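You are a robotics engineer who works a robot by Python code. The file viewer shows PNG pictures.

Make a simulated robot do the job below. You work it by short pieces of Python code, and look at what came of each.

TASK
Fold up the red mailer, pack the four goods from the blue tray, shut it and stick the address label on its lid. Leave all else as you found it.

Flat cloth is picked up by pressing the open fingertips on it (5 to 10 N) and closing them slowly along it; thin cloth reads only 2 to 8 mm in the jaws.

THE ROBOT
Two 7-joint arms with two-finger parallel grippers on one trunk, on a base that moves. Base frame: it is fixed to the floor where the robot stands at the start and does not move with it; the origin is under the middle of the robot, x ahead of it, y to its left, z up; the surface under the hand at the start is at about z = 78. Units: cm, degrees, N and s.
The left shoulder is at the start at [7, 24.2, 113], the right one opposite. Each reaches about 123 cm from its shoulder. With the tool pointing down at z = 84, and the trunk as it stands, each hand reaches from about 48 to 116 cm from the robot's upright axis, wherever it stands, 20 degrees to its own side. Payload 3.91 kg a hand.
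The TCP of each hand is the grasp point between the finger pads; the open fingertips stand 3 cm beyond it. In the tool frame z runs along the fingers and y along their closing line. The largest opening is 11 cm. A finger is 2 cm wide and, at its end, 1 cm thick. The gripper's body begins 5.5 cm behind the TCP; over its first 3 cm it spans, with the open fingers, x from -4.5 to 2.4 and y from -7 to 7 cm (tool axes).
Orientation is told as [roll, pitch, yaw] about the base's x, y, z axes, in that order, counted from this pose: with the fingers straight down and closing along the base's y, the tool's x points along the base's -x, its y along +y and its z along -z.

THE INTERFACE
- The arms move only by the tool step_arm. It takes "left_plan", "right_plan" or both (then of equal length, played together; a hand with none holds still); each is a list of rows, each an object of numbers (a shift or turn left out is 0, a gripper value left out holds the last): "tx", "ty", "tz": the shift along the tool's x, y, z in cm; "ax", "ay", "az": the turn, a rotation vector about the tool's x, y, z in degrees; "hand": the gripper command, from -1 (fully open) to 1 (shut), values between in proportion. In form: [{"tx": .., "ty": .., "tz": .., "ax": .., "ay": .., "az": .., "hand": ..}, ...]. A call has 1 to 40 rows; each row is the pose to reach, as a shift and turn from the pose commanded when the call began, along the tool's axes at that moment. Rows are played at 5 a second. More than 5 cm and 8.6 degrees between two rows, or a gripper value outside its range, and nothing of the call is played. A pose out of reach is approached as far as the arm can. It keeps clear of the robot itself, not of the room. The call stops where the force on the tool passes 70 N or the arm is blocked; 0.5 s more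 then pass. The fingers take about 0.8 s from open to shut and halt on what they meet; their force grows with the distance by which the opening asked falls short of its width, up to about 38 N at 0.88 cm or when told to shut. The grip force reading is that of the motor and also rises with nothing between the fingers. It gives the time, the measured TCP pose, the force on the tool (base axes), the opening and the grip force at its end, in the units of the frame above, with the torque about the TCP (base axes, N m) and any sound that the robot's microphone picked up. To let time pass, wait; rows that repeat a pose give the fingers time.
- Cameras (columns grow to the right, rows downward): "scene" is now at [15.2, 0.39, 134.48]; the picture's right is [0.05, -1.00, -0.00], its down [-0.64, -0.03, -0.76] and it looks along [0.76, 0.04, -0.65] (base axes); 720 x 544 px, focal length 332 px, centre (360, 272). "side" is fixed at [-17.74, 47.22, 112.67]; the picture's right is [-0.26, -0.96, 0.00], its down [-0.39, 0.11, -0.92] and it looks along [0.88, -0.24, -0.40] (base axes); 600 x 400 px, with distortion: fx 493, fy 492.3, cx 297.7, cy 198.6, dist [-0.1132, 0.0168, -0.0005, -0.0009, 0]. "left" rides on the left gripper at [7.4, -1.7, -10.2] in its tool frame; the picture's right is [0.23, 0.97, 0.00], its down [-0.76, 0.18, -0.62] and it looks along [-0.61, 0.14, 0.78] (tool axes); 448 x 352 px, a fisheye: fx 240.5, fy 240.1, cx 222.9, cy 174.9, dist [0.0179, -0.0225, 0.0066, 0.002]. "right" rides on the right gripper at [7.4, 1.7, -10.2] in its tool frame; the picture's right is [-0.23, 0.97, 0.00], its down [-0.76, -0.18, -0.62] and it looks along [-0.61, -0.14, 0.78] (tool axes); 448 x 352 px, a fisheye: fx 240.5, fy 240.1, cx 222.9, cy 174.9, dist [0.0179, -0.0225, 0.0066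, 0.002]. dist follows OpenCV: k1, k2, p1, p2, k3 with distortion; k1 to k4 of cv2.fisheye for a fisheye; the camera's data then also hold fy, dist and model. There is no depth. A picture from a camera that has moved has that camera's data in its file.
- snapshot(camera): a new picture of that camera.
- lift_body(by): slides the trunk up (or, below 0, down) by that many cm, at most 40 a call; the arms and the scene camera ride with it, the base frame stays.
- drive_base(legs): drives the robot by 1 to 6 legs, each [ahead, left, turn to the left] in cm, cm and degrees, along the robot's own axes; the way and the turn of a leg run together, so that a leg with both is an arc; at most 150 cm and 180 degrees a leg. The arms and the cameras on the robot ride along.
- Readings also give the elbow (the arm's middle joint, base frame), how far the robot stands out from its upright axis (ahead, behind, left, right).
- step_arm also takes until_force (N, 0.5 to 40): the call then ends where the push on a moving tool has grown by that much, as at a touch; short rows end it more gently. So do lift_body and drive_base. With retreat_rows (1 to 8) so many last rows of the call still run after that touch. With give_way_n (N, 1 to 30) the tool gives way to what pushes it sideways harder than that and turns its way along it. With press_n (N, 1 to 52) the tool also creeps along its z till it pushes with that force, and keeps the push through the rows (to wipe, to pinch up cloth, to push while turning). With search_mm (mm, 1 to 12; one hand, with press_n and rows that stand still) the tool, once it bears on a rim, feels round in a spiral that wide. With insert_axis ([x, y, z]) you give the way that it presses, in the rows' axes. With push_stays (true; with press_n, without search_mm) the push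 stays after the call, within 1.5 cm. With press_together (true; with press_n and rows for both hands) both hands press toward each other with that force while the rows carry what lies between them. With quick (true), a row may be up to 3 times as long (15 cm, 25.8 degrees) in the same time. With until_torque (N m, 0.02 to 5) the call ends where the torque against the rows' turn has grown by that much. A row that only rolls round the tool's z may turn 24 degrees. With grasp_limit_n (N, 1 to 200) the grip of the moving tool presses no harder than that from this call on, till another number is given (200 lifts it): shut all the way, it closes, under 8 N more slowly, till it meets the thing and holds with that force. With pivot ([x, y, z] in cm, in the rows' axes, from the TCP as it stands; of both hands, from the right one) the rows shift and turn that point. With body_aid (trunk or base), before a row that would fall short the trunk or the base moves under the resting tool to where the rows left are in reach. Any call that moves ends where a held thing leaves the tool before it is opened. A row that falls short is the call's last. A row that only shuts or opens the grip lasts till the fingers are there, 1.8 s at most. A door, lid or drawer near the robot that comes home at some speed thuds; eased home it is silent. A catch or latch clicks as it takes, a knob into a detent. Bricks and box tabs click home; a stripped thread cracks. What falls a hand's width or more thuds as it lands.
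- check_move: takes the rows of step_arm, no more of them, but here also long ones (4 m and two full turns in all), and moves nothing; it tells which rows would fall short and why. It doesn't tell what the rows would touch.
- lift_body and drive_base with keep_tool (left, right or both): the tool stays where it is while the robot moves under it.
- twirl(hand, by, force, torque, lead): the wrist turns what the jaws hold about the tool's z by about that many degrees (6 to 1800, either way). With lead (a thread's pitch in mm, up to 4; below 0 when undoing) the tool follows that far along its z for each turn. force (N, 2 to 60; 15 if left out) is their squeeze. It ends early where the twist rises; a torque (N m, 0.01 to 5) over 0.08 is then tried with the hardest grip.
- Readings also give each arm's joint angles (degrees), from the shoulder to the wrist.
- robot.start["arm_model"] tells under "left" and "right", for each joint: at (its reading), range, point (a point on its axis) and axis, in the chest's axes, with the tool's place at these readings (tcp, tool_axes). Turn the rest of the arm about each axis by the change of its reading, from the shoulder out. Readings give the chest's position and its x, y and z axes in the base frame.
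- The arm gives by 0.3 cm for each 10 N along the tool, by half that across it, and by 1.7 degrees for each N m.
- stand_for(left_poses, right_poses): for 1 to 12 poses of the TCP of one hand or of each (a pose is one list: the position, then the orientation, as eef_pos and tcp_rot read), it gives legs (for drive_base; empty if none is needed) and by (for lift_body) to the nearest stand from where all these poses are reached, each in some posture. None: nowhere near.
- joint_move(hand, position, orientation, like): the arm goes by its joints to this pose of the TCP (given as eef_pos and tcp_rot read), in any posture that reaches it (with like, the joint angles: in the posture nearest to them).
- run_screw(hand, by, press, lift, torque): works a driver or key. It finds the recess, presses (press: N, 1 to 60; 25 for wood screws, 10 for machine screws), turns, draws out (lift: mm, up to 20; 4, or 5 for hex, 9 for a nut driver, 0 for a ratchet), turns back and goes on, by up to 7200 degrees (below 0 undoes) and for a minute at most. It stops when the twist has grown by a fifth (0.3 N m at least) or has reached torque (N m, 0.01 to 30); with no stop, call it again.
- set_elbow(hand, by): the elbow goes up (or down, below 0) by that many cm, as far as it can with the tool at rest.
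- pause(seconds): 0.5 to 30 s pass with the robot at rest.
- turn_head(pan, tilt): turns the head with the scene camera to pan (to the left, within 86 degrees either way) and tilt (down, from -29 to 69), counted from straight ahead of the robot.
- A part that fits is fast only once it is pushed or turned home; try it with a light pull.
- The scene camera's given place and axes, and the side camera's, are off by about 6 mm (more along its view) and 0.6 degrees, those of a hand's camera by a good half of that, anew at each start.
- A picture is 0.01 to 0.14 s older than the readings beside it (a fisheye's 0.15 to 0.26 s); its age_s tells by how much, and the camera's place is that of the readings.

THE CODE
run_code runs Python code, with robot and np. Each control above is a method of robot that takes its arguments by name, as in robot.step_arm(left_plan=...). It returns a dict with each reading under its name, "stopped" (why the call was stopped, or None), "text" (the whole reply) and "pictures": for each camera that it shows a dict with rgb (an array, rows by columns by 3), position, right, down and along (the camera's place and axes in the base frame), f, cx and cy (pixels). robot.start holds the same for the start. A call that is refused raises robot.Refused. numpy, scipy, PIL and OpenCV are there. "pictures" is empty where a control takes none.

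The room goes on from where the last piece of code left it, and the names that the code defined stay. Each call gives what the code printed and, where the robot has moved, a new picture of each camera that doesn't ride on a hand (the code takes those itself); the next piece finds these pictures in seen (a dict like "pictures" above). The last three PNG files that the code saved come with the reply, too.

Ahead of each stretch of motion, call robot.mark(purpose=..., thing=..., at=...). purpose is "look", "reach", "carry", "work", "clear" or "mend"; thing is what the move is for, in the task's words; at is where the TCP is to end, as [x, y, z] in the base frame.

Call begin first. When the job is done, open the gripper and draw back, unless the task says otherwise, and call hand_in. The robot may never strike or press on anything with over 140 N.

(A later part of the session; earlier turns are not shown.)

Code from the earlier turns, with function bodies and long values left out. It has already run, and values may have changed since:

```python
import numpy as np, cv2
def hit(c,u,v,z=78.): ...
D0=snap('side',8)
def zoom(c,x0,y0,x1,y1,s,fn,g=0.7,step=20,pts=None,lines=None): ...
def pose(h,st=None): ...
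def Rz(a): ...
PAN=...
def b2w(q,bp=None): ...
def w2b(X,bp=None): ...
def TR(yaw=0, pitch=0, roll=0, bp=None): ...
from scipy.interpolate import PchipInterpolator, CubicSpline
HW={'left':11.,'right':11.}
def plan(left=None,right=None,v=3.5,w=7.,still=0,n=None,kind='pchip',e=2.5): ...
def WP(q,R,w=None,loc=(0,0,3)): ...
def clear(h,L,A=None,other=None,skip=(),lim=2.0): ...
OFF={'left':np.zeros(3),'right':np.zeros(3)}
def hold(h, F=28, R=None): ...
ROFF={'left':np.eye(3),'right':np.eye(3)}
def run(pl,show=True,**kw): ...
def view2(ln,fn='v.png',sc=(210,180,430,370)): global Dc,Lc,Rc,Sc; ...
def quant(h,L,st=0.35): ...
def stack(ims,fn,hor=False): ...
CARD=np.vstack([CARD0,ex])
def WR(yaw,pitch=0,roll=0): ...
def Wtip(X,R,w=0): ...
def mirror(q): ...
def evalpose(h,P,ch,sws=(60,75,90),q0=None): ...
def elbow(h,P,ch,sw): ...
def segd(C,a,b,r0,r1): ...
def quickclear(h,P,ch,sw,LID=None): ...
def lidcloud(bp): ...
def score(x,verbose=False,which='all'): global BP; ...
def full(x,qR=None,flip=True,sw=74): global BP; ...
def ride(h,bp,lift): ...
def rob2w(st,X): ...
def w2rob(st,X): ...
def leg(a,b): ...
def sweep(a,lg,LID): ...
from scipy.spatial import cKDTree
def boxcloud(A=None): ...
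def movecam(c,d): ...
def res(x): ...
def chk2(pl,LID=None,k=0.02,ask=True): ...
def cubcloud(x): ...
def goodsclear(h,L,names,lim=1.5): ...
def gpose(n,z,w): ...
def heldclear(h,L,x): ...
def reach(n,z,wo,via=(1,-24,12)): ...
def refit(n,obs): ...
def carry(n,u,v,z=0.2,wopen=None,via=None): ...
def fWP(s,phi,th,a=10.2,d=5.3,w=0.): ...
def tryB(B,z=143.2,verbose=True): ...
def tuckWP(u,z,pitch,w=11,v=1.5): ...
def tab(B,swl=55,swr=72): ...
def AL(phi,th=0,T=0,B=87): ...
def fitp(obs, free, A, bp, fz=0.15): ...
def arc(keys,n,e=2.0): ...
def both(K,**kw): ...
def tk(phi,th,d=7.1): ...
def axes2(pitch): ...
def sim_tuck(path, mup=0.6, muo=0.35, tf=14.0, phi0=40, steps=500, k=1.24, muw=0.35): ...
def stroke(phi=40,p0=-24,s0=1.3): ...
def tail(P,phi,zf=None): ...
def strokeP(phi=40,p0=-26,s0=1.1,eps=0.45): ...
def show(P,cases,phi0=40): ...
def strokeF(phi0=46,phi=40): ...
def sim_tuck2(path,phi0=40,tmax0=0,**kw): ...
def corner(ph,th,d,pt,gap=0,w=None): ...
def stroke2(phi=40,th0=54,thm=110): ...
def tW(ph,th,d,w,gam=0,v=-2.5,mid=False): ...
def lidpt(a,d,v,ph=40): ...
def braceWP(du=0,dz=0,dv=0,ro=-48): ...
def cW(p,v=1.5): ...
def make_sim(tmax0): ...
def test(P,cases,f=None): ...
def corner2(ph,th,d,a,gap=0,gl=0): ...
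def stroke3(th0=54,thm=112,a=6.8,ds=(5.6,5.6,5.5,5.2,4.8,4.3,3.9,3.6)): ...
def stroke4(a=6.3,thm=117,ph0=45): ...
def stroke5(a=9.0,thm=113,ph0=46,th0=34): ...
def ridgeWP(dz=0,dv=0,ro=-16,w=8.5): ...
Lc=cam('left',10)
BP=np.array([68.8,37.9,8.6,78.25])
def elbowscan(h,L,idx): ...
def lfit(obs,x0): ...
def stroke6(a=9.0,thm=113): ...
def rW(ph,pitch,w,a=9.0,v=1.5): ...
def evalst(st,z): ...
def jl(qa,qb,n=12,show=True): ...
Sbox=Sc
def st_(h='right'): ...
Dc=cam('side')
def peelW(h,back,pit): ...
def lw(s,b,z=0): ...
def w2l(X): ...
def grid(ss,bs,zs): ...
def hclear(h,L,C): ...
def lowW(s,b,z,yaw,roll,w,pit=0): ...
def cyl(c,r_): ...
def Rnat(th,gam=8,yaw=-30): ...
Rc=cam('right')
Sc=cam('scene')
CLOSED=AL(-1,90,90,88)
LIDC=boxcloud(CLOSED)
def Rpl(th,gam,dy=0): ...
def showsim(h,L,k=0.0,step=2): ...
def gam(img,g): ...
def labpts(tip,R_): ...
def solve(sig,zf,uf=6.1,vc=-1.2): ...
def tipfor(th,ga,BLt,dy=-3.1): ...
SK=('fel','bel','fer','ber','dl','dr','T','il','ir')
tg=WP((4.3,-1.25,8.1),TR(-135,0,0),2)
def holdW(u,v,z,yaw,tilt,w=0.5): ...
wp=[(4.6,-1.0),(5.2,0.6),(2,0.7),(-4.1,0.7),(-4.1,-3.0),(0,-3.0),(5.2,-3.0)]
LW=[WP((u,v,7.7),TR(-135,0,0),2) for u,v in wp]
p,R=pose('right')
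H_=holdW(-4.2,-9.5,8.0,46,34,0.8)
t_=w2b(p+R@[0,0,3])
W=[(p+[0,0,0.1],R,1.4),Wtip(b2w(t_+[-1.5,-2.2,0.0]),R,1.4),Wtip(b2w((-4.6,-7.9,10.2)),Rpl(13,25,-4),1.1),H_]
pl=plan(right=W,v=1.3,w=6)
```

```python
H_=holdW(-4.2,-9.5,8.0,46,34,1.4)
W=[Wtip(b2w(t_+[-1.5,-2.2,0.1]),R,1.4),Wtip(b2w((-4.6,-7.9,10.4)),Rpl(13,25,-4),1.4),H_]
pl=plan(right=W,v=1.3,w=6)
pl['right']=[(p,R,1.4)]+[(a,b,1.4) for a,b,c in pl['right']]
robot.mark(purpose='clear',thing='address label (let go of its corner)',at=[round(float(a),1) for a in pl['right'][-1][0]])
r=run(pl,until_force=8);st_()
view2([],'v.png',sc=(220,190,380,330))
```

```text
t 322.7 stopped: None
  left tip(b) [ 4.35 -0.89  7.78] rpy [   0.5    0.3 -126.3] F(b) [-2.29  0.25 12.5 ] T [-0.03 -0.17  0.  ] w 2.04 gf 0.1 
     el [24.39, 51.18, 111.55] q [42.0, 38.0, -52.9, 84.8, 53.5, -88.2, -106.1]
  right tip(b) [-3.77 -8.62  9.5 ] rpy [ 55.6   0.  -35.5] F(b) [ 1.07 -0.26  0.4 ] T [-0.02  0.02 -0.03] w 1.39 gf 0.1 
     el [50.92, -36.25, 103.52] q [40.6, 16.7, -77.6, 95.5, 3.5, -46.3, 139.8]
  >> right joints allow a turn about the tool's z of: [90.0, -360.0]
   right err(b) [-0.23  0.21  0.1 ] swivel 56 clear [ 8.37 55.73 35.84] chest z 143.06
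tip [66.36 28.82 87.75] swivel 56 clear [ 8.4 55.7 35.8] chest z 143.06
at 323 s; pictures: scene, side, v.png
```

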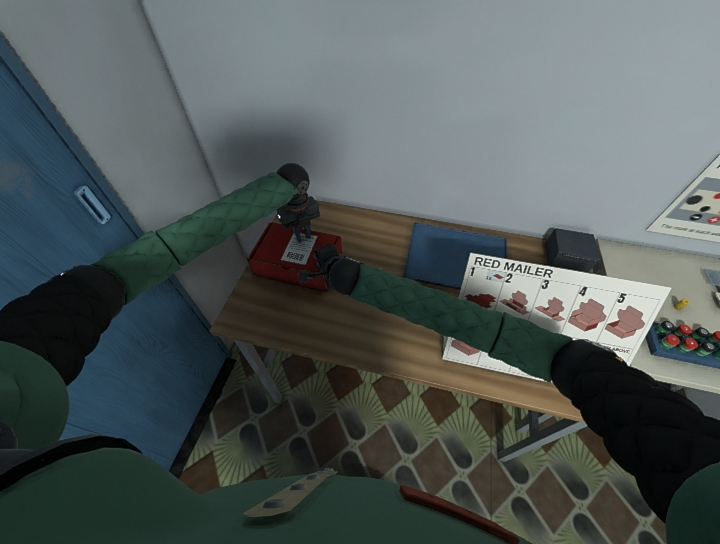

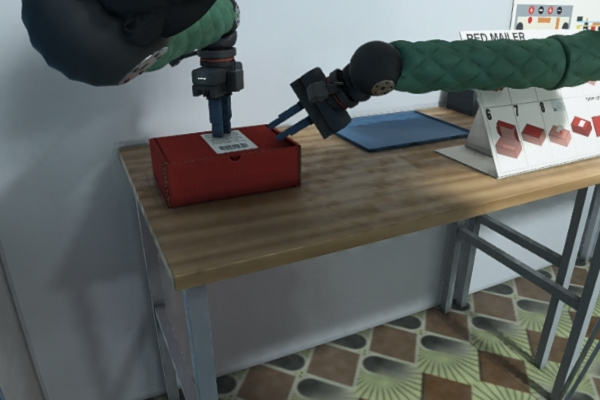

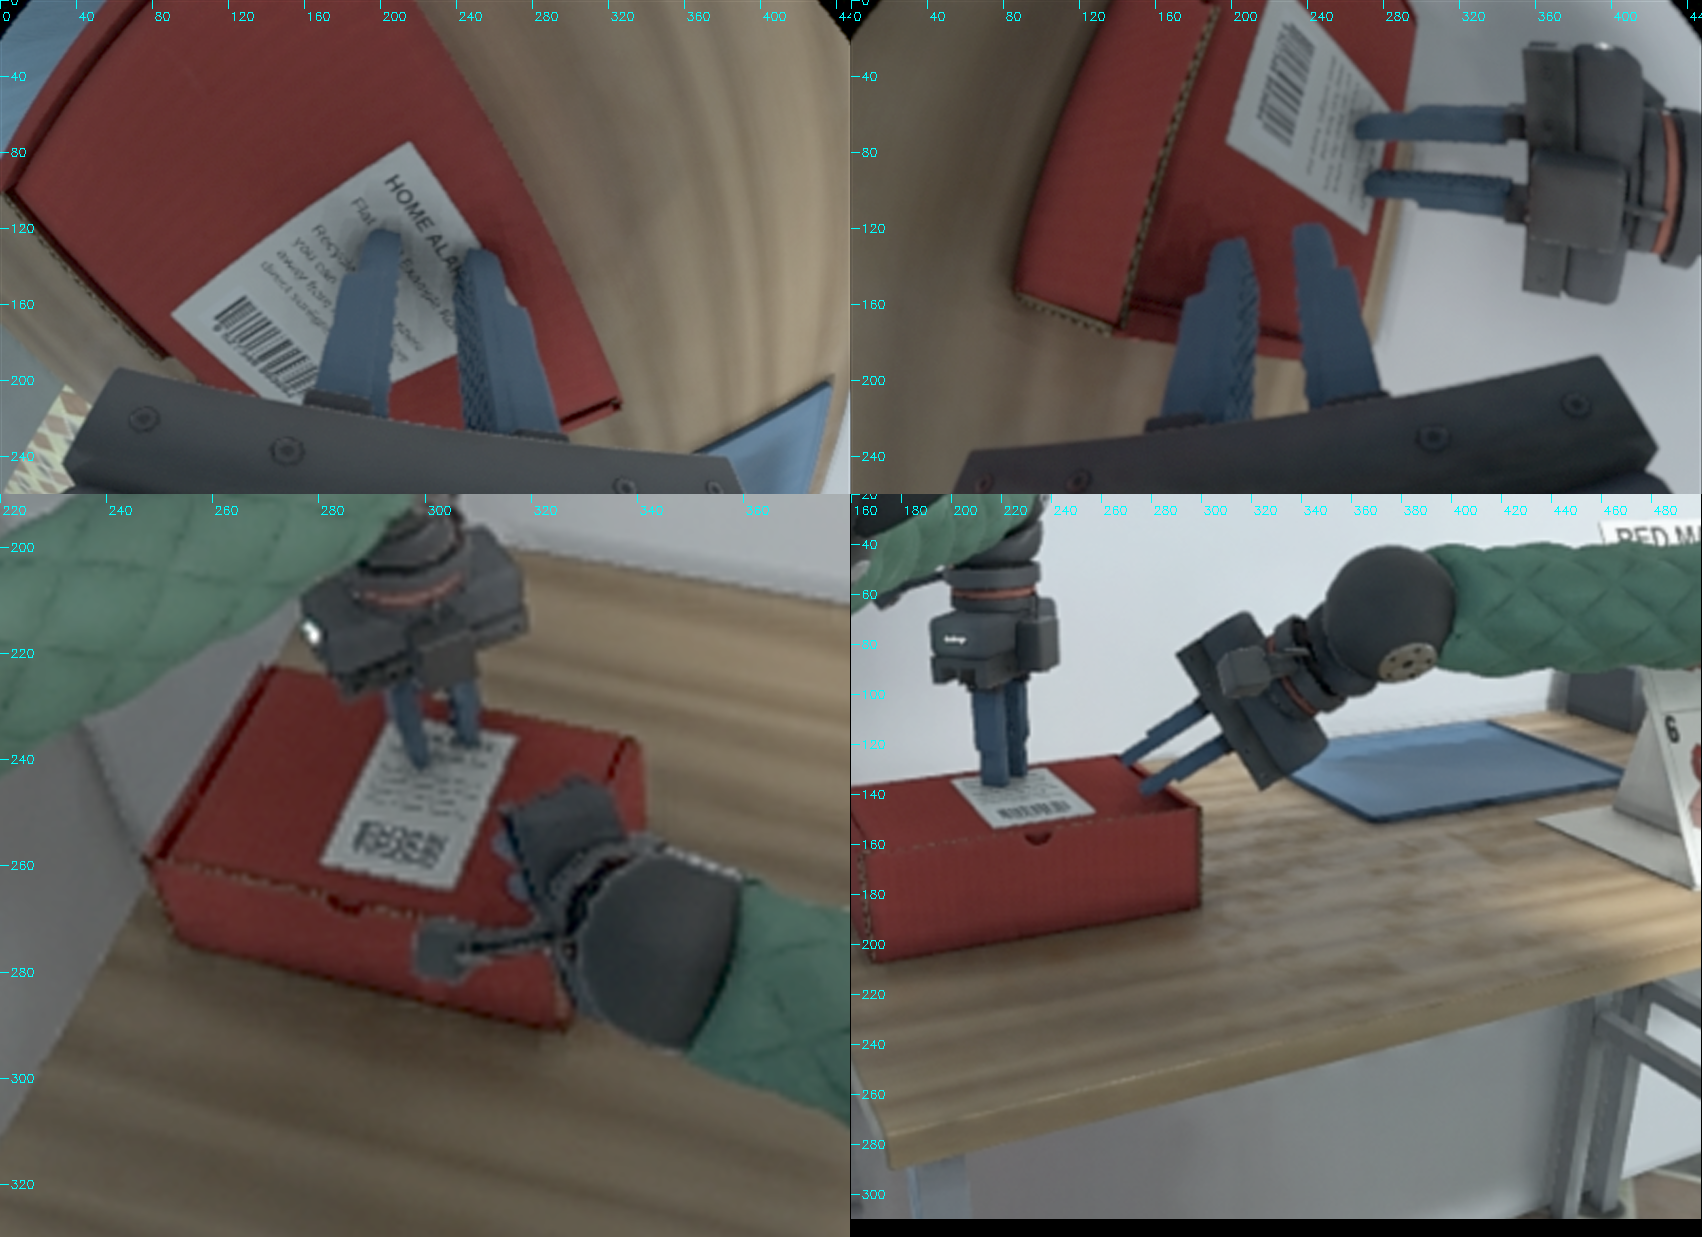

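```python
zz=BP[3]+7.72
for nm,c,px in[('BL',Lc,(215.5,74.5)),('FL',Lc,(90.3,165.5)),('FR',Rc,(197.5,74.5)),('BR',Rc,(271.5,123))]: print(nm,w2b(hit(c,*px,zz)).round(2))
from scipy.interpolate import splprep,splev
keys=np.array([(4.35,-0.89),(4.7,0.9),(5.3,1.5),(5.2,-1.0),(4.6,-3.4),(2.9,-3.9),(1.0,-3.3),(0.6,-1.2),(0.2,0.9),(-1.7,1.5),(-3.5,0.9),(-4.0,-1.4),(-4.2,-3.9)])
def coverage(K):
    s=np.r_[0,np.cumsum(np.linalg.norm(np.diff(K,axis=0),axis=1))];P=PchipInterpolator(s,K)(np.linspace(0,s[-1],300))
    Rb=(Rz(-BP[2])@TR(-135,0,0))[:2,:2];F=np.array([(x,y) for x in np.linspace(-1,1,9) for y in(-2,-1.5,-1,1,1.5,2)])@Rb.T
    S=(P[:,None]+F[None]).reshape(-1,2);G=np.array([(u,v) for u in np.linspace(6.2,-5.2,13) for v in np.linspace(2.55,-5.05,9)])
    d=cKDTree(S).query(G)[0].reshape(13,9);print(d.round(1));print('len',s[-1],'u range',S[:,0].min(),S[:,0].max(),'v',S[:,1].min())
coverage(keys)
LW=[WP((u,v,7.7),TR(-135,0,0),2) for u,v in keys];clear('left',LW,CLOSED,other=[holdW(-4.4,-9.3,7.5,46,34,1.4)],lim=6,skip=tuple(PAN))
```

```text
BL [6.19 2.7  7.72]
FL [-4.74  2.53  7.72]
FR [-5.5  -5.35  7.72]
BR [ 5.83 -4.89  7.72]
[[0.9 0.4 0.  0.  0.  0.  0.  0.  0.3]
 [0.  0.1 0.1 0.  0.  0.  0.1 0.  0. ]
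 [0.  0.1 0.  0.  0.  0.  0.6 0.  0. ]
 [0.1 0.  0.  0.1 0.  0.1 0.  0.1 0.1]
 [0.8 0.2 0.1 0.1 0.  0.  0.  0.  0. ]
 [1.2 0.5 0.  0.  0.  0.  0.  0.  0. ]
 [0.4 0.1 0.  0.  0.  0.  0.  0.3 0.6]
 [0.1 0.  0.  0.  0.1 0.  0.  0.7 1.5]
 [0.  0.  0.  0.  0.  0.1 0.6 0.7 0.8]
 [0.  0.  0.  0.  0.  0.  0.  0.1 0.1]
 [0.  0.1 0.6 0.  0.  0.  0.  0.  0. ]
 [0.  0.  0.  0.1 0.1 0.1 0.2 0.1 0.1]
 [0.4 0.  0.  0.  0.  0.  0.1 0.4 1. ]]
len 24.439849885419537 u range -6.321320343559643 7.42130763694955 v -6.021320343559642
left 13 near: {('f+', 'otherhand'): (1.1, 12), ('f-', 'otherhand'): (3.8, 12), ('body', 'otherhand'): (2.17, 12), ('wrist', 'otherhand'): (4.88, 12)}
at 323 s; pictures: none, as the robot has not moved
```

```python
robot.mark(purpose='work',thing='red mailer (hold it down)',at=[round(float(a),1) for a in pose('right')[0]-[0,0,0.5]])
r=hold('right',18)
keys=np.array([(4.35,-0.89),(4.7,0.9),(5.4,1.6),(5.2,-1.0),(4.7,-3.5),(2.8,-3.9),(0.5,-3.9),(0.5,-1.2),(0.6,1.3),(-1.6,1.5),(-3.7,1.1),(-4.0,-1.4),(-4.3,-3.7)])
coverage(keys)
p,R=pose('left');tb=w2b(p+R@[0,0,3]);keys[0]=tb[:2]
K=arc(keys,36,2.0);OFF['left']=np.zeros(3);ROFF['left']=np.eye(3)
L=[(b2w((u,v,tb[2]))-R@[0,0,3],R,HW['left']) for u,v in K]
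clear('left',L,CLOSED,lim=4,skip=tuple(PAN));chk2({'left':L},LIDC)
```

```text
t 324.1 stopped: None
  left tip(b) [ 4.35 -0.9   7.78] rpy [   0.6    0.4 -126.3] F(b) [ 0.03  2.22 12.5 ] T [ 0.02 -0.23  0.05] w 2.04 gf 0.0 
     el [24.77, 51.29, 111.37] q [42.1, 37.9, -52.9, 84.5, 53.4, -88.1, -106.3]
  right tip(b) [-3.63 -8.92  8.48] rpy [ 56.   -0.2 -35.4] F(b) [ 0.45 -3.71 18.5 ] T [ 0.1  -0.24 -0.04] w 1.21 gf 0.1 
     el [50.14, -36.58, 102.78] q [39.6, 16.5, -77.1, 94.5, 2.3, -45.0, 139.7]
  >> right joints allow a turn about the tool's z of: [90.0, -360.0]
[[0.8 0.4 0.1 0.  0.  0.1 0.  0.  0.2]
 [0.  0.1 0.1 0.  0.  0.  0.  0.  0. ]
 [0.  0.  0.  0.  0.  0.1 0.5 0.  0. ]
 [0.1 0.  0.  0.  0.  0.  0.  0.  0.1]
 [0.7 0.2 0.  0.1 0.1 0.  0.  0.  0.1]
 [0.9 0.2 0.  0.  0.  0.1 0.  0.1 0.1]
 [0.1 0.1 0.  0.  0.  0.  0.  0.  0. ]
 [0.1 0.  0.1 0.  0.1 0.1 0.  0.2 1. ]
 [0.  0.  0.  0.  0.  0.1 0.  0.5 1. ]
 [0.  0.1 0.  0.1 0.  0.  0.  0.1 0.3]
 [0.  0.1 0.4 0.  0.  0.  0.  0.  0. ]
 [0.  0.  0.  0.1 0.1 0.  0.2 0.1 0. ]
 [0.1 0.  0.  0.  0.  0.  0.  0.7 0.9]]
len 26.59893152341712 u range -6.421320343559642 7.521271022237066 v -6.021320343559642
left 36 near: {('f+', 'otherhand'): (1.6, 35), ('body', 'otherhand'): (2.32, 35)}
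{'left': 36} every row is in reach
   left arm card/leftwall/backwall/box [38.3  9.8 20.  17.9] q [ 38.  43. -56.  96.  54. -88. -99.] sw 67.0
at 324 s; pictures: scene, side
```

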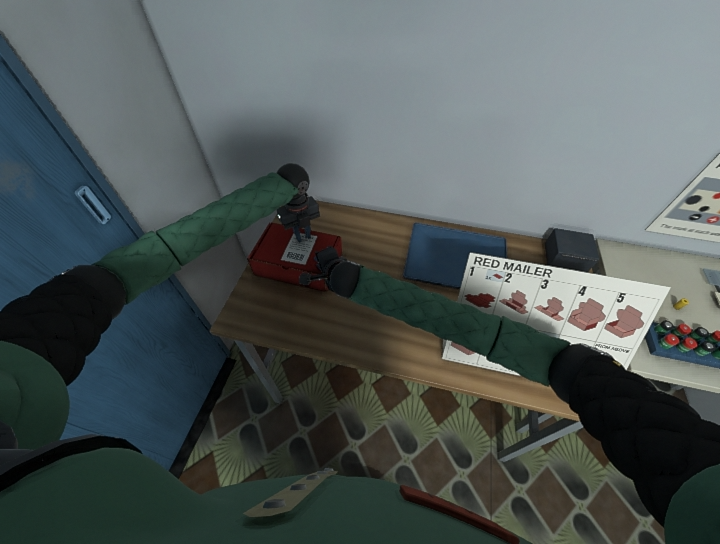

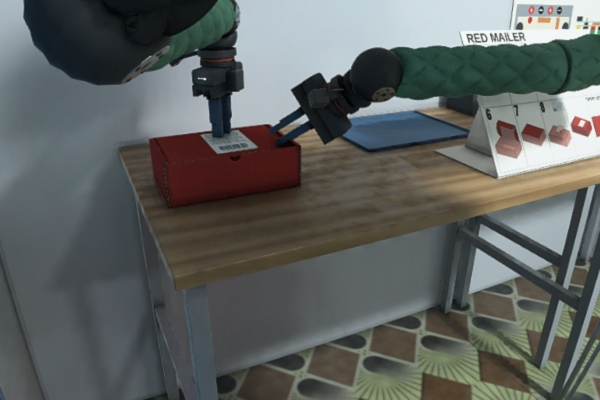

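```python
K1=arc(keys[:3],5,1.5);Rw_=R;zt=tb[2]
L=[(b2w((u,v,zt))-R@[0,0,3],R,HW['left']) for u,v in K1]
robot.mark(purpose='work',thing='address label (smooth it onto the lid)',at=[round(float(a),1) for a in L[-1][0]])
r=run({'left':L},press_n=8)
LQ=b2w([(6.19,2.7,7.72),(5.83,-4.89,7.72),(-5.5,-5.35,7.72),(-4.9,2.45,7.72),(6.19,2.7,7.72)])
view2([LQ],'v.png',sc=(220,190,380,330))
```

```text
t 325.4 stopped: None
  left tip(b) [5.37 1.43 7.75] rpy [   0.5   -0.1 -126.9] F(b) [-3.07 -3.58  9.  ] T [-0.17  0.02 -0.04] w 2.04 gf 0.5 
     el [24.68, 51.9, 112.14] q [42.8, 38.4, -52.5, 82.0, 54.8, -87.7, -109.4]
  right tip(b) [-3.4  -8.83  8.6 ] rpy [ 56.4  -0.4 -35.7] F(b) [ 4.34 -1.37 17.8 ] T [ 0.17 -0.33 -0.04] w 1.21 gf 0.1 
     el [49.99, -36.12, 102.91] q [39.6, 16.3, -77.0, 94.2, 1.8, -44.8, 139.8]
  >> left joints allow a turn about the tool's z of: [70.0, -300.0]
   left err(b) [-0.01 -0.15 -0.03] swivel 64 clear [44.65 14.62 20.23] chest z 143.09
at 325 s; pictures: scene, side, v.png
```

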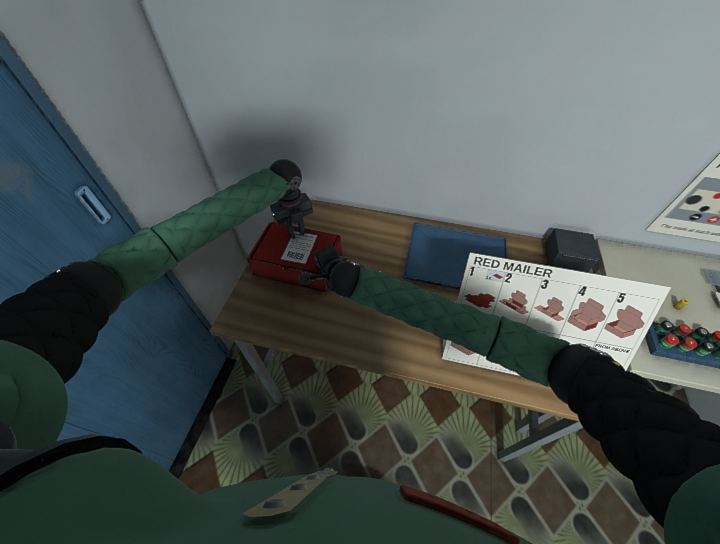

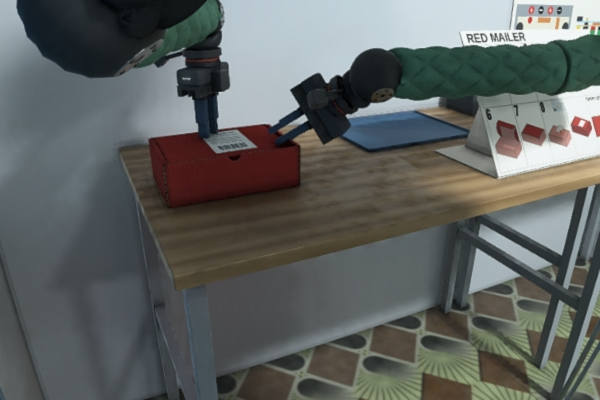

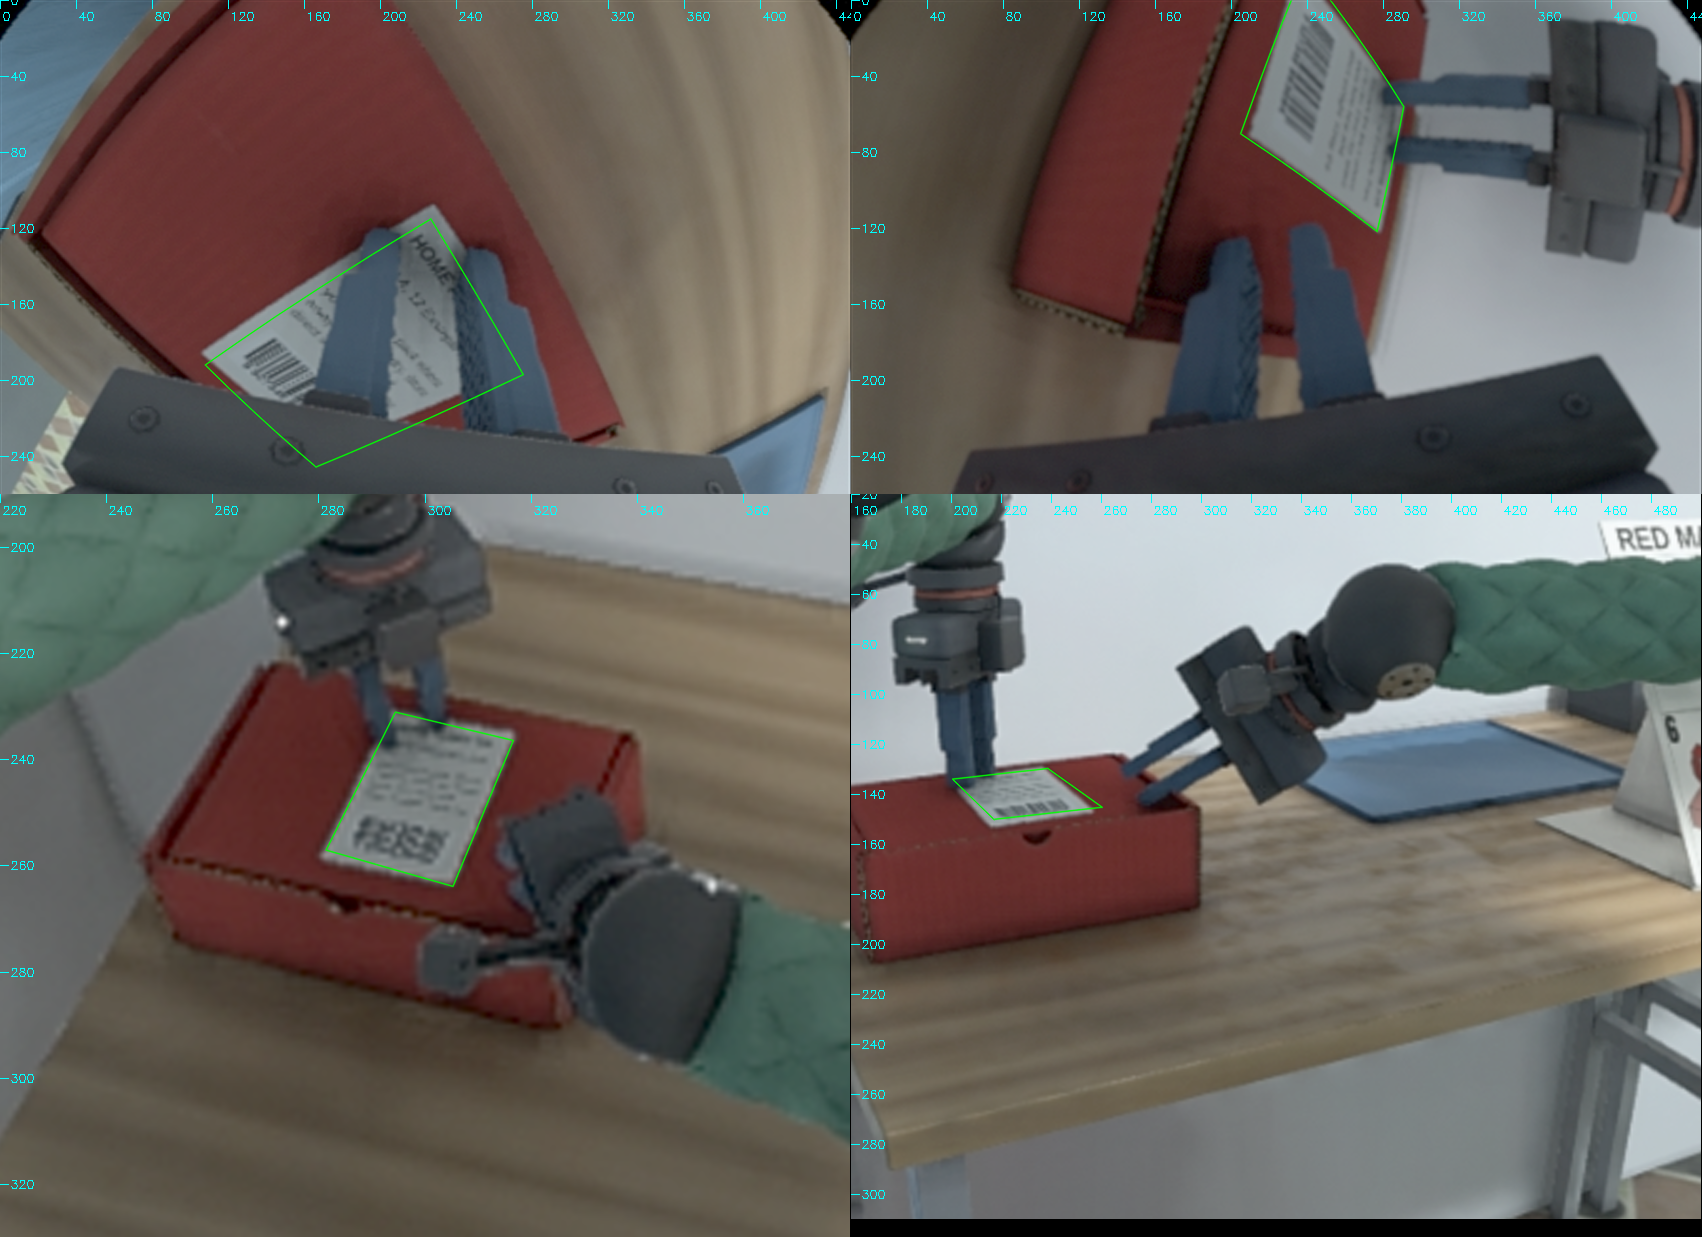

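```python
p,R=pose('left');tb=w2b(p+R@[0,0,3])
k2=keys[2:].copy()+[0.1,0.15];k2[0]=tb[:2]
K=arc(k2,34,2.0);OFF['left']=np.zeros(3)
L=[(b2w((u,v,tb[2]))-R@[0,0,3],R,HW['left']) for u,v in K]
robot.mark(purpose='work',thing='address label (smooth it onto the lid)',at=[round(float(a),1) for a in L[-1][0]])
r=run({'left':L},press_n=8)
view2([],'v.png',sc=(220,190,380,330))
```

```text
t 332.7 stopped: None
  left tip(b) [-4.39 -3.52  7.41] rpy [   0.2    0.5 -126.4] F(b) [0.1  5.35 7.7 ] T [ 0.12 -0.13  0.1 ] w 2.0 gf 0.1 
     el [18.58, 53.67, 110.96] q [36.4, 42.9, -53.3, 97.4, 52.6, -89.1, -98.9]
  right tip(b) [-3.79 -8.77  8.54] rpy [ 56.3  -0.1 -35.4] F(b) [-1.26 -1.63 17.4 ] T [ 0.14 -0.2   0.  ] w 1.2 gf 0.0 
     el [50.14, -36.32, 103.07] q [39.6, 16.5, -77.1, 94.4, 2.3, -44.8, 139.8]
  >> left joints allow a turn about the tool's z of: [80.0, -280.0]
   left err(b) [-0.2  -0.   -0.34] swivel 65 clear [38.41 11.32 30.09] chest z 143.12
at 333 s; pictures: scene, side, v.png
```

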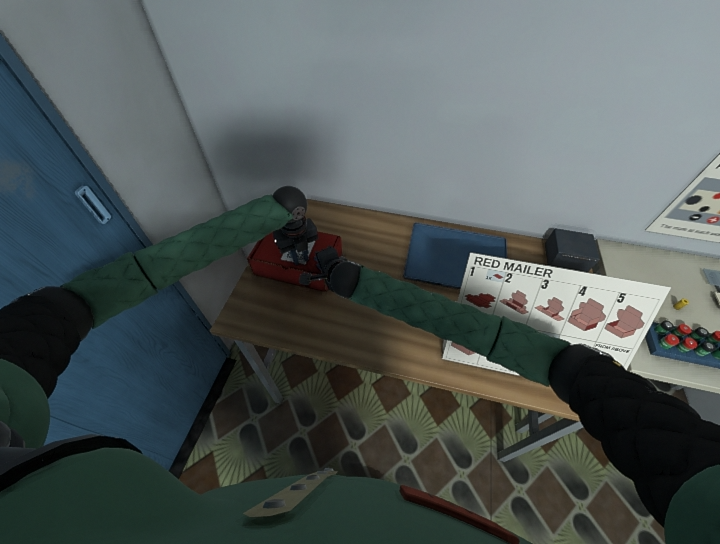

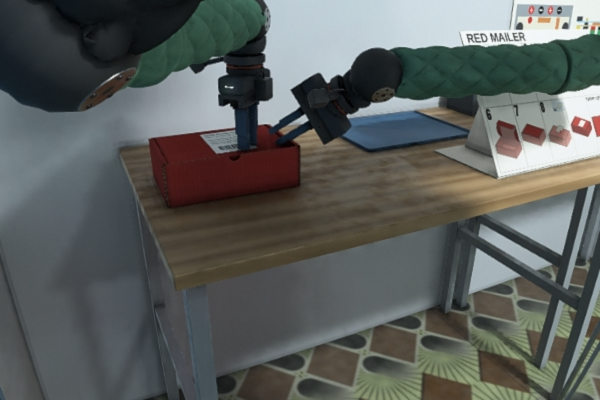

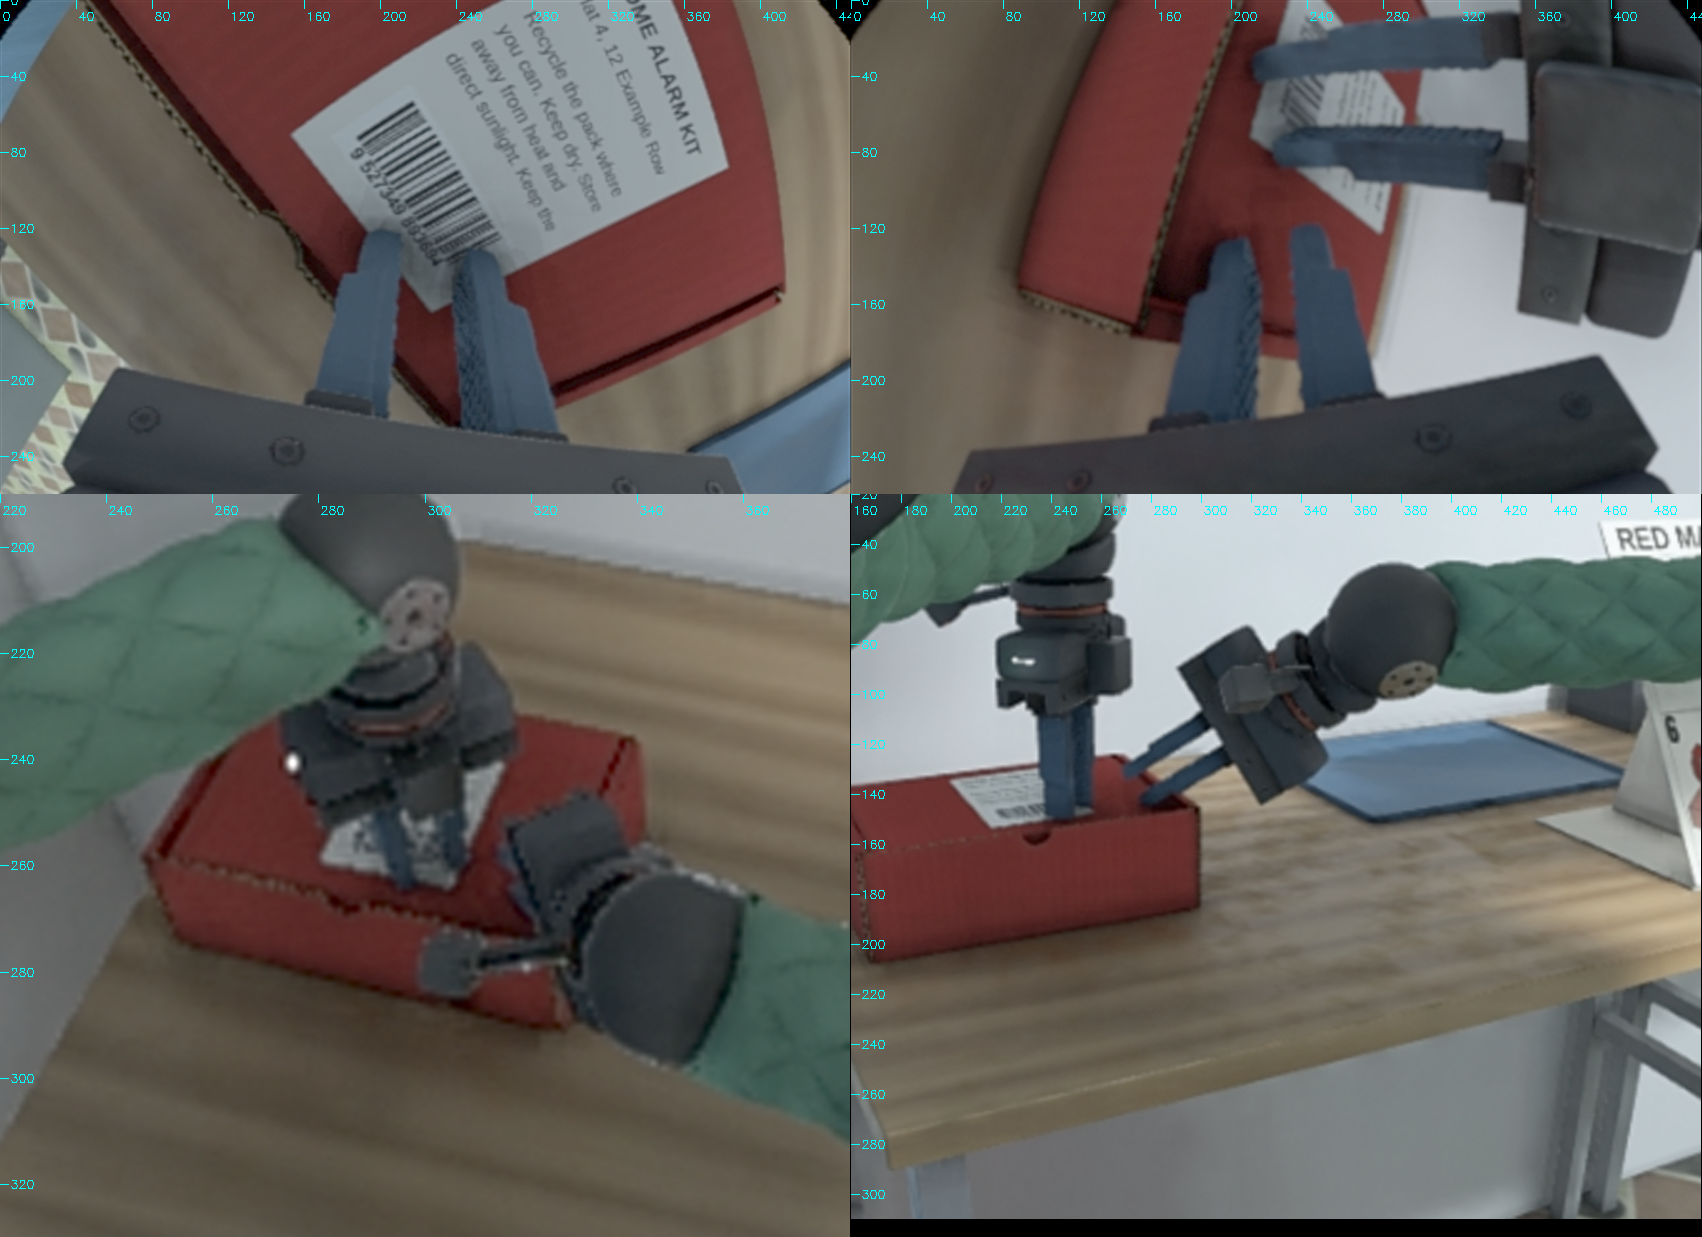

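```python
pL_,RL_=pose('left');pR_,RR_=pose('right')
OFF['left']=np.array([0,0,-0.3]);OFF['right']=np.array([0,0,-0.65]);ROFF['left']=ROFF['right']=np.eye(3)
WL=[(pL_+[0,0.1,2.0],RL_,2),WP((-4.5,-0.5,17),TR(-135,0,0),6),WP((-6,5,25),TR(-135,0,0),11)]
WR_=[(pR_+[0,-0.1,2.0],RR_,1.4),Wtip(b2w((-8,-11.5,16.5)),RR_,5.5),Wtip(b2w((-15,-13,23)),RR_,11)]
pl=plan(left=WL,right=WR_,v=2.6);pl={h:quant(h,L) for h,L in pl.items()}
chk2(pl,LIDC,k=0.01);chk2(pl,LIDC,k=0.0,ask=False)
clear('right',pl['right'][2:],CLOSED,other=pl['left'][2:],lim=5,skip=SK);hclear('right',pl['right'],dict(card=CARD))
for a,b in zip(pl['right'],pl['left']): print(w2b(a[0]+a[1]@[0,-a[2]/2-1,3]).round(1),round(a[2],1),w2b(b[0]+b[1]@[0,0,3]).round(1),round(b[2],1))
```

```text
{'left': 11, 'right': 11} every row is in reach
   left arm card/leftwall/backwall/box [38.4  4.6 29.8 17.8] q [  43.   53.  -47.  105.   65.  -99. -101.] sw 68.0
   right arm card/leftwall/backwall/box [ 8.  55.9 35.6 14.1] q [ 34.  20. -69. 119.   4. -64. 133.] sw 46.0
   left arm card/leftwall/backwall/box [38.4  4.8 29.8 17.8] q [  42.   52.  -46.  105.   64.  -99. -101.] sw 67.0
   right arm card/leftwall/backwall/box [ 7.9 55.9 35.6 14.1] q [ 40.  22. -76. 119.   5. -64. 141.] sw 54.0
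right 9 near: {('f-', 'F'): (3.54, 0), ('f-', 'lid'): (2.94, 0), ('f-', 'or'): (3.05, 0), ('f-', 'gr'): (2.8, 0), ('f+', 'otherhand'): (2.35, 0), ('f-', 'otherhand'): (3.93, 0), ('body', 'otherhand'): (3.36, 0)}
{}
[-4.4 -9.5  6.9] 1.4 [-4.4 -3.5  7.6] 2.0
[-4.4 -9.5  8.4] 1.4 [-4.4 -3.4  9. ] 2.0
[ -4.9 -10.   10.5] 1.8 [-4.4 -3.1 11.3] 2.4
[ -6.4 -11.1  11.7] 3.0 [-4.4 -2.2 13.5] 3.6
[ -8.2 -12.3  12.7] 4.5 [-4.4 -1.2 15.7] 5.1
[-10.  -13.3  13.7] 5.9 [-4.5 -0.1 17.8] 6.4
[-11.8 -14.   14.9] 7.2 [-4.8  1.1 19.8] 7.7
[-13.8 -14.7  15.9] 8.6 [-5.1  2.4 21.8] 8.9
[-15.8 -15.2  16.9] 9.9 [-5.6  3.8 23.6] 10.0
[-17.1 -15.6  17.3] 11.0 [-5.9  4.7 24.7] 11.0
[-17.5 -15.6  17.6] 11.0 [-6.  5. 25.] 11.0
at 333 s; pictures: scene, side
```

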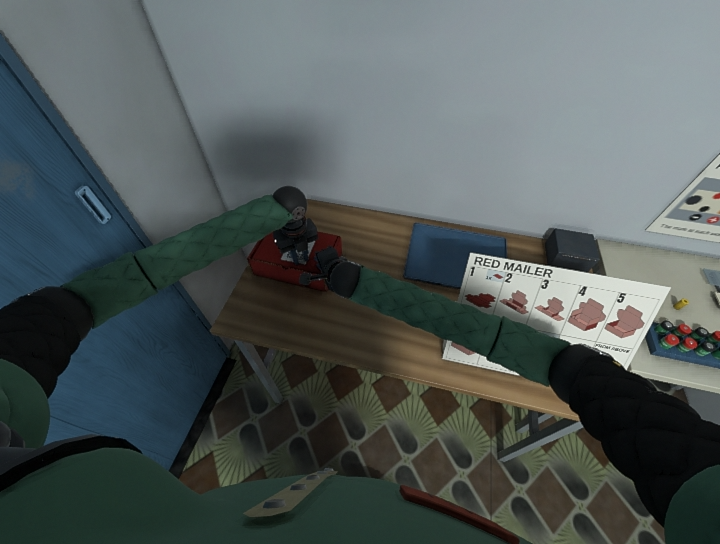

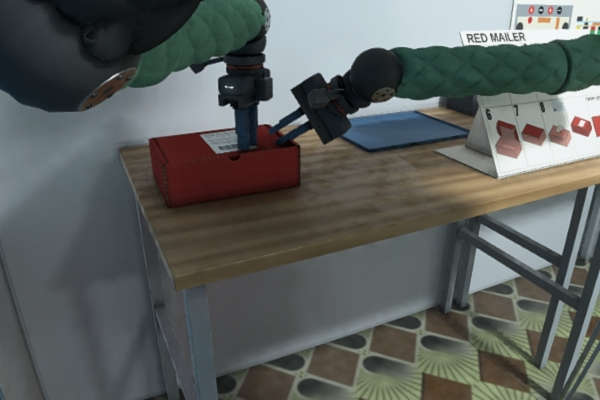

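```python
WL=[(pL_+[0,0.1,2.0],RL_,2),WP((-3.2,-1,17),TR(-135,0,0),6),WP((-1,2,25),TR(-135,0,0),11)]
WR_=[(pR_+[0,-0.1,2.0],RR_,1.4),Wtip(b2w((-8,-11.5,17.5)),RR_,5.5),Wtip(b2w((-15,-13,26)),RR_,11)]
pl=plan(left=WL,right=WR_,v=2.6);pl={h:quant(h,L) for h,L in pl.items()}
chk2(pl,LIDC,k=0.005)
robot.mark(purpose='clear',thing='red mailer',at=[round(float(a),1) for a in pl['left'][-1][0]])
r=run(pl)
view2([],'v.png',sc=(220,190,380,330))
stack([zoom(Dc,140,105,320,220,5,None,0.6,step=0),zoom(Lc,100,40,380,240,3,None,0.7,step=0)],'v2.png',True);
```

```text
{'left': 12, 'right': 12} every row is in reach
   left arm card/leftwall/backwall/box [38.4  8.5 26.2 17.7] q [  46.   46.  -48.   99.   63. -101. -101.] sw 64.0
   right arm card/leftwall/backwall/box [ 7.9 55.9 35.6 14.1] q [ 38.  21. -72. 120.   7. -67. 136.] sw 50.0
t 335.6 stopped: None
  left tip(b) [-0.77  2.02 25.04] rpy [   0.2   -0.4 -126.7] F(b) [0.46 0.34 0.7 ] T [ 0.    0.03 -0.01] w 11.01 gf 0.0 
     el [20.93, 57.68, 117.55] q [46.0, 47.1, -47.4, 100.9, 63.2, -101.0, -101.1]
  right tip(b) [-14.74 -12.86  26.01] rpy [ 55.8  -0.2 -35.5] F(b) [-0.46 -1.04  1.  ] T [ 0.01 -0.02  0.02] w 10.99 gf 0.1 
     el [53.01, -40.41, 105.78] q [42.7, 21.5, -75.8, 121.5, 6.6, -68.1, 140.5]
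  >> left joints allow a turn about the tool's z of: [70.0, -280.0]
  >> right joints allow a turn about the tool's z of: [80.0, -360.0]
   left err(b) [0.24 0.05 0.04] swivel 64 clear [44.79  8.14 26.3 ] chest z 142.99
   right err(b) [0.26 0.15 0.04] swivel 55 clear [10.6  59.13 47.01] chest z 142.99
at 336 s; pictures: scene, side, v.png, v2.png
```

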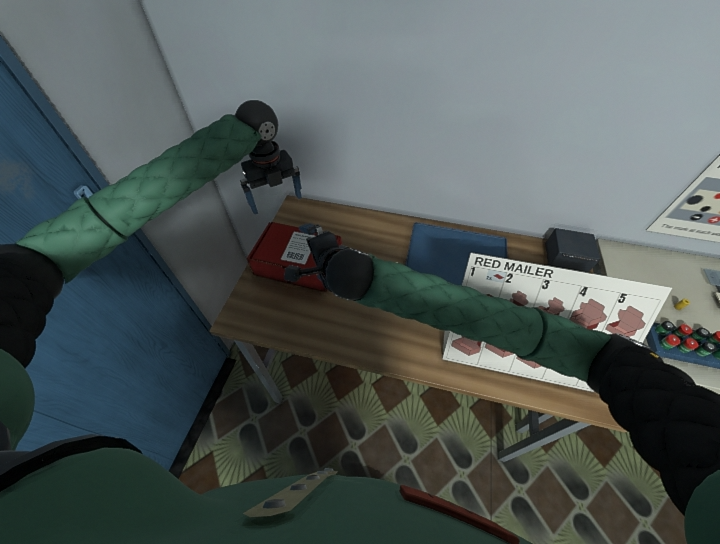

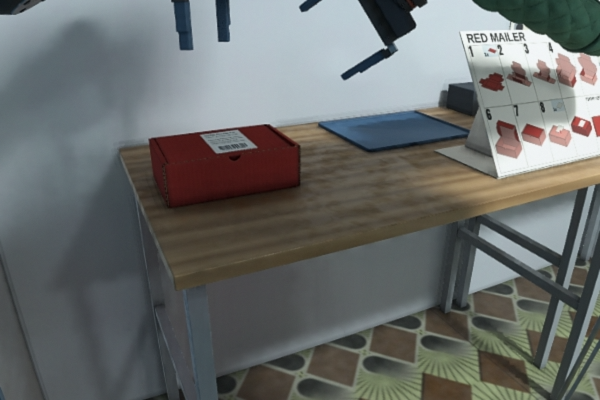

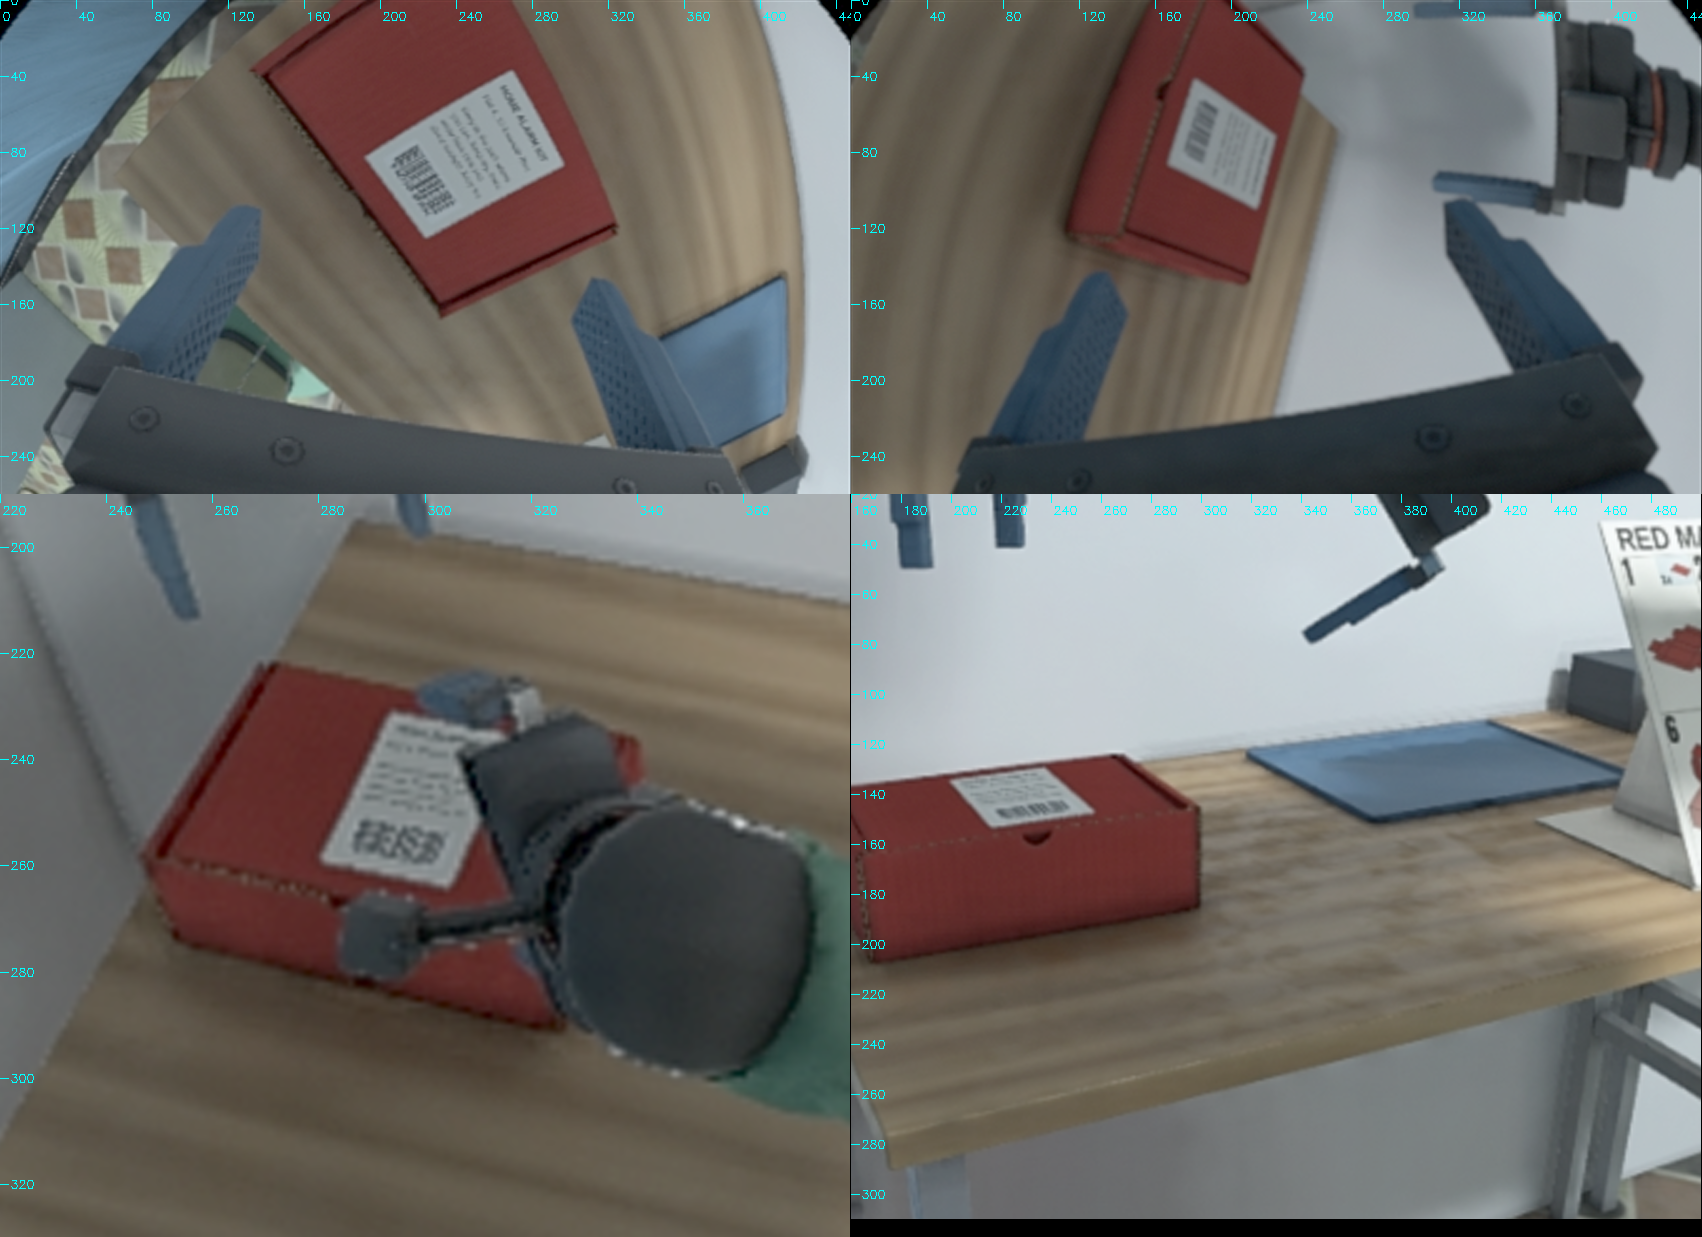

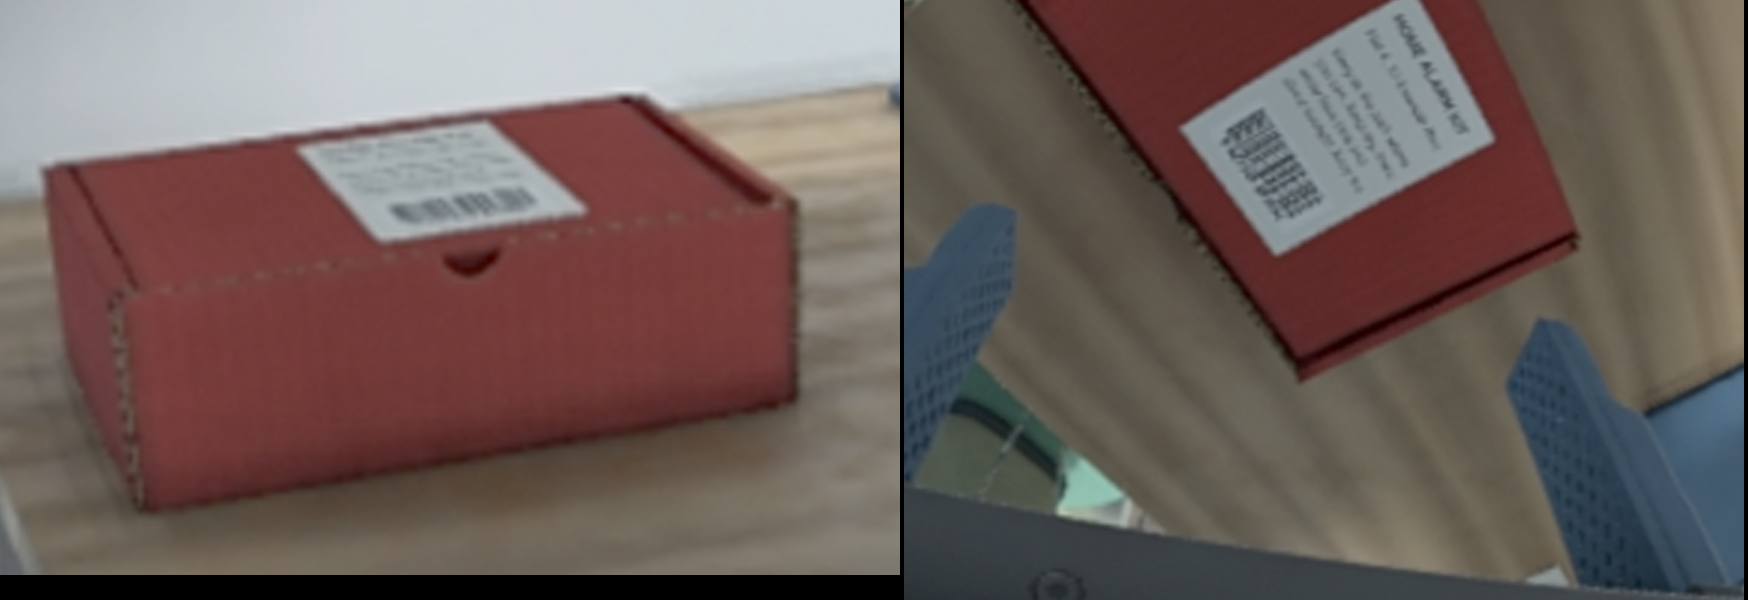

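```python
a=[zoom(c,300,20,600,200,2.8,None,0.8,step=0) for c in(D0,Dc)]
b=[zoom(c,530,215,720,375,4.4,None,0.8,step=0) for c in(Sbox,Sc)]
stack([stack(a,None,True),stack(b,None,True)],'v.png');
```

```text
at 336 s; pictures: v.png
```

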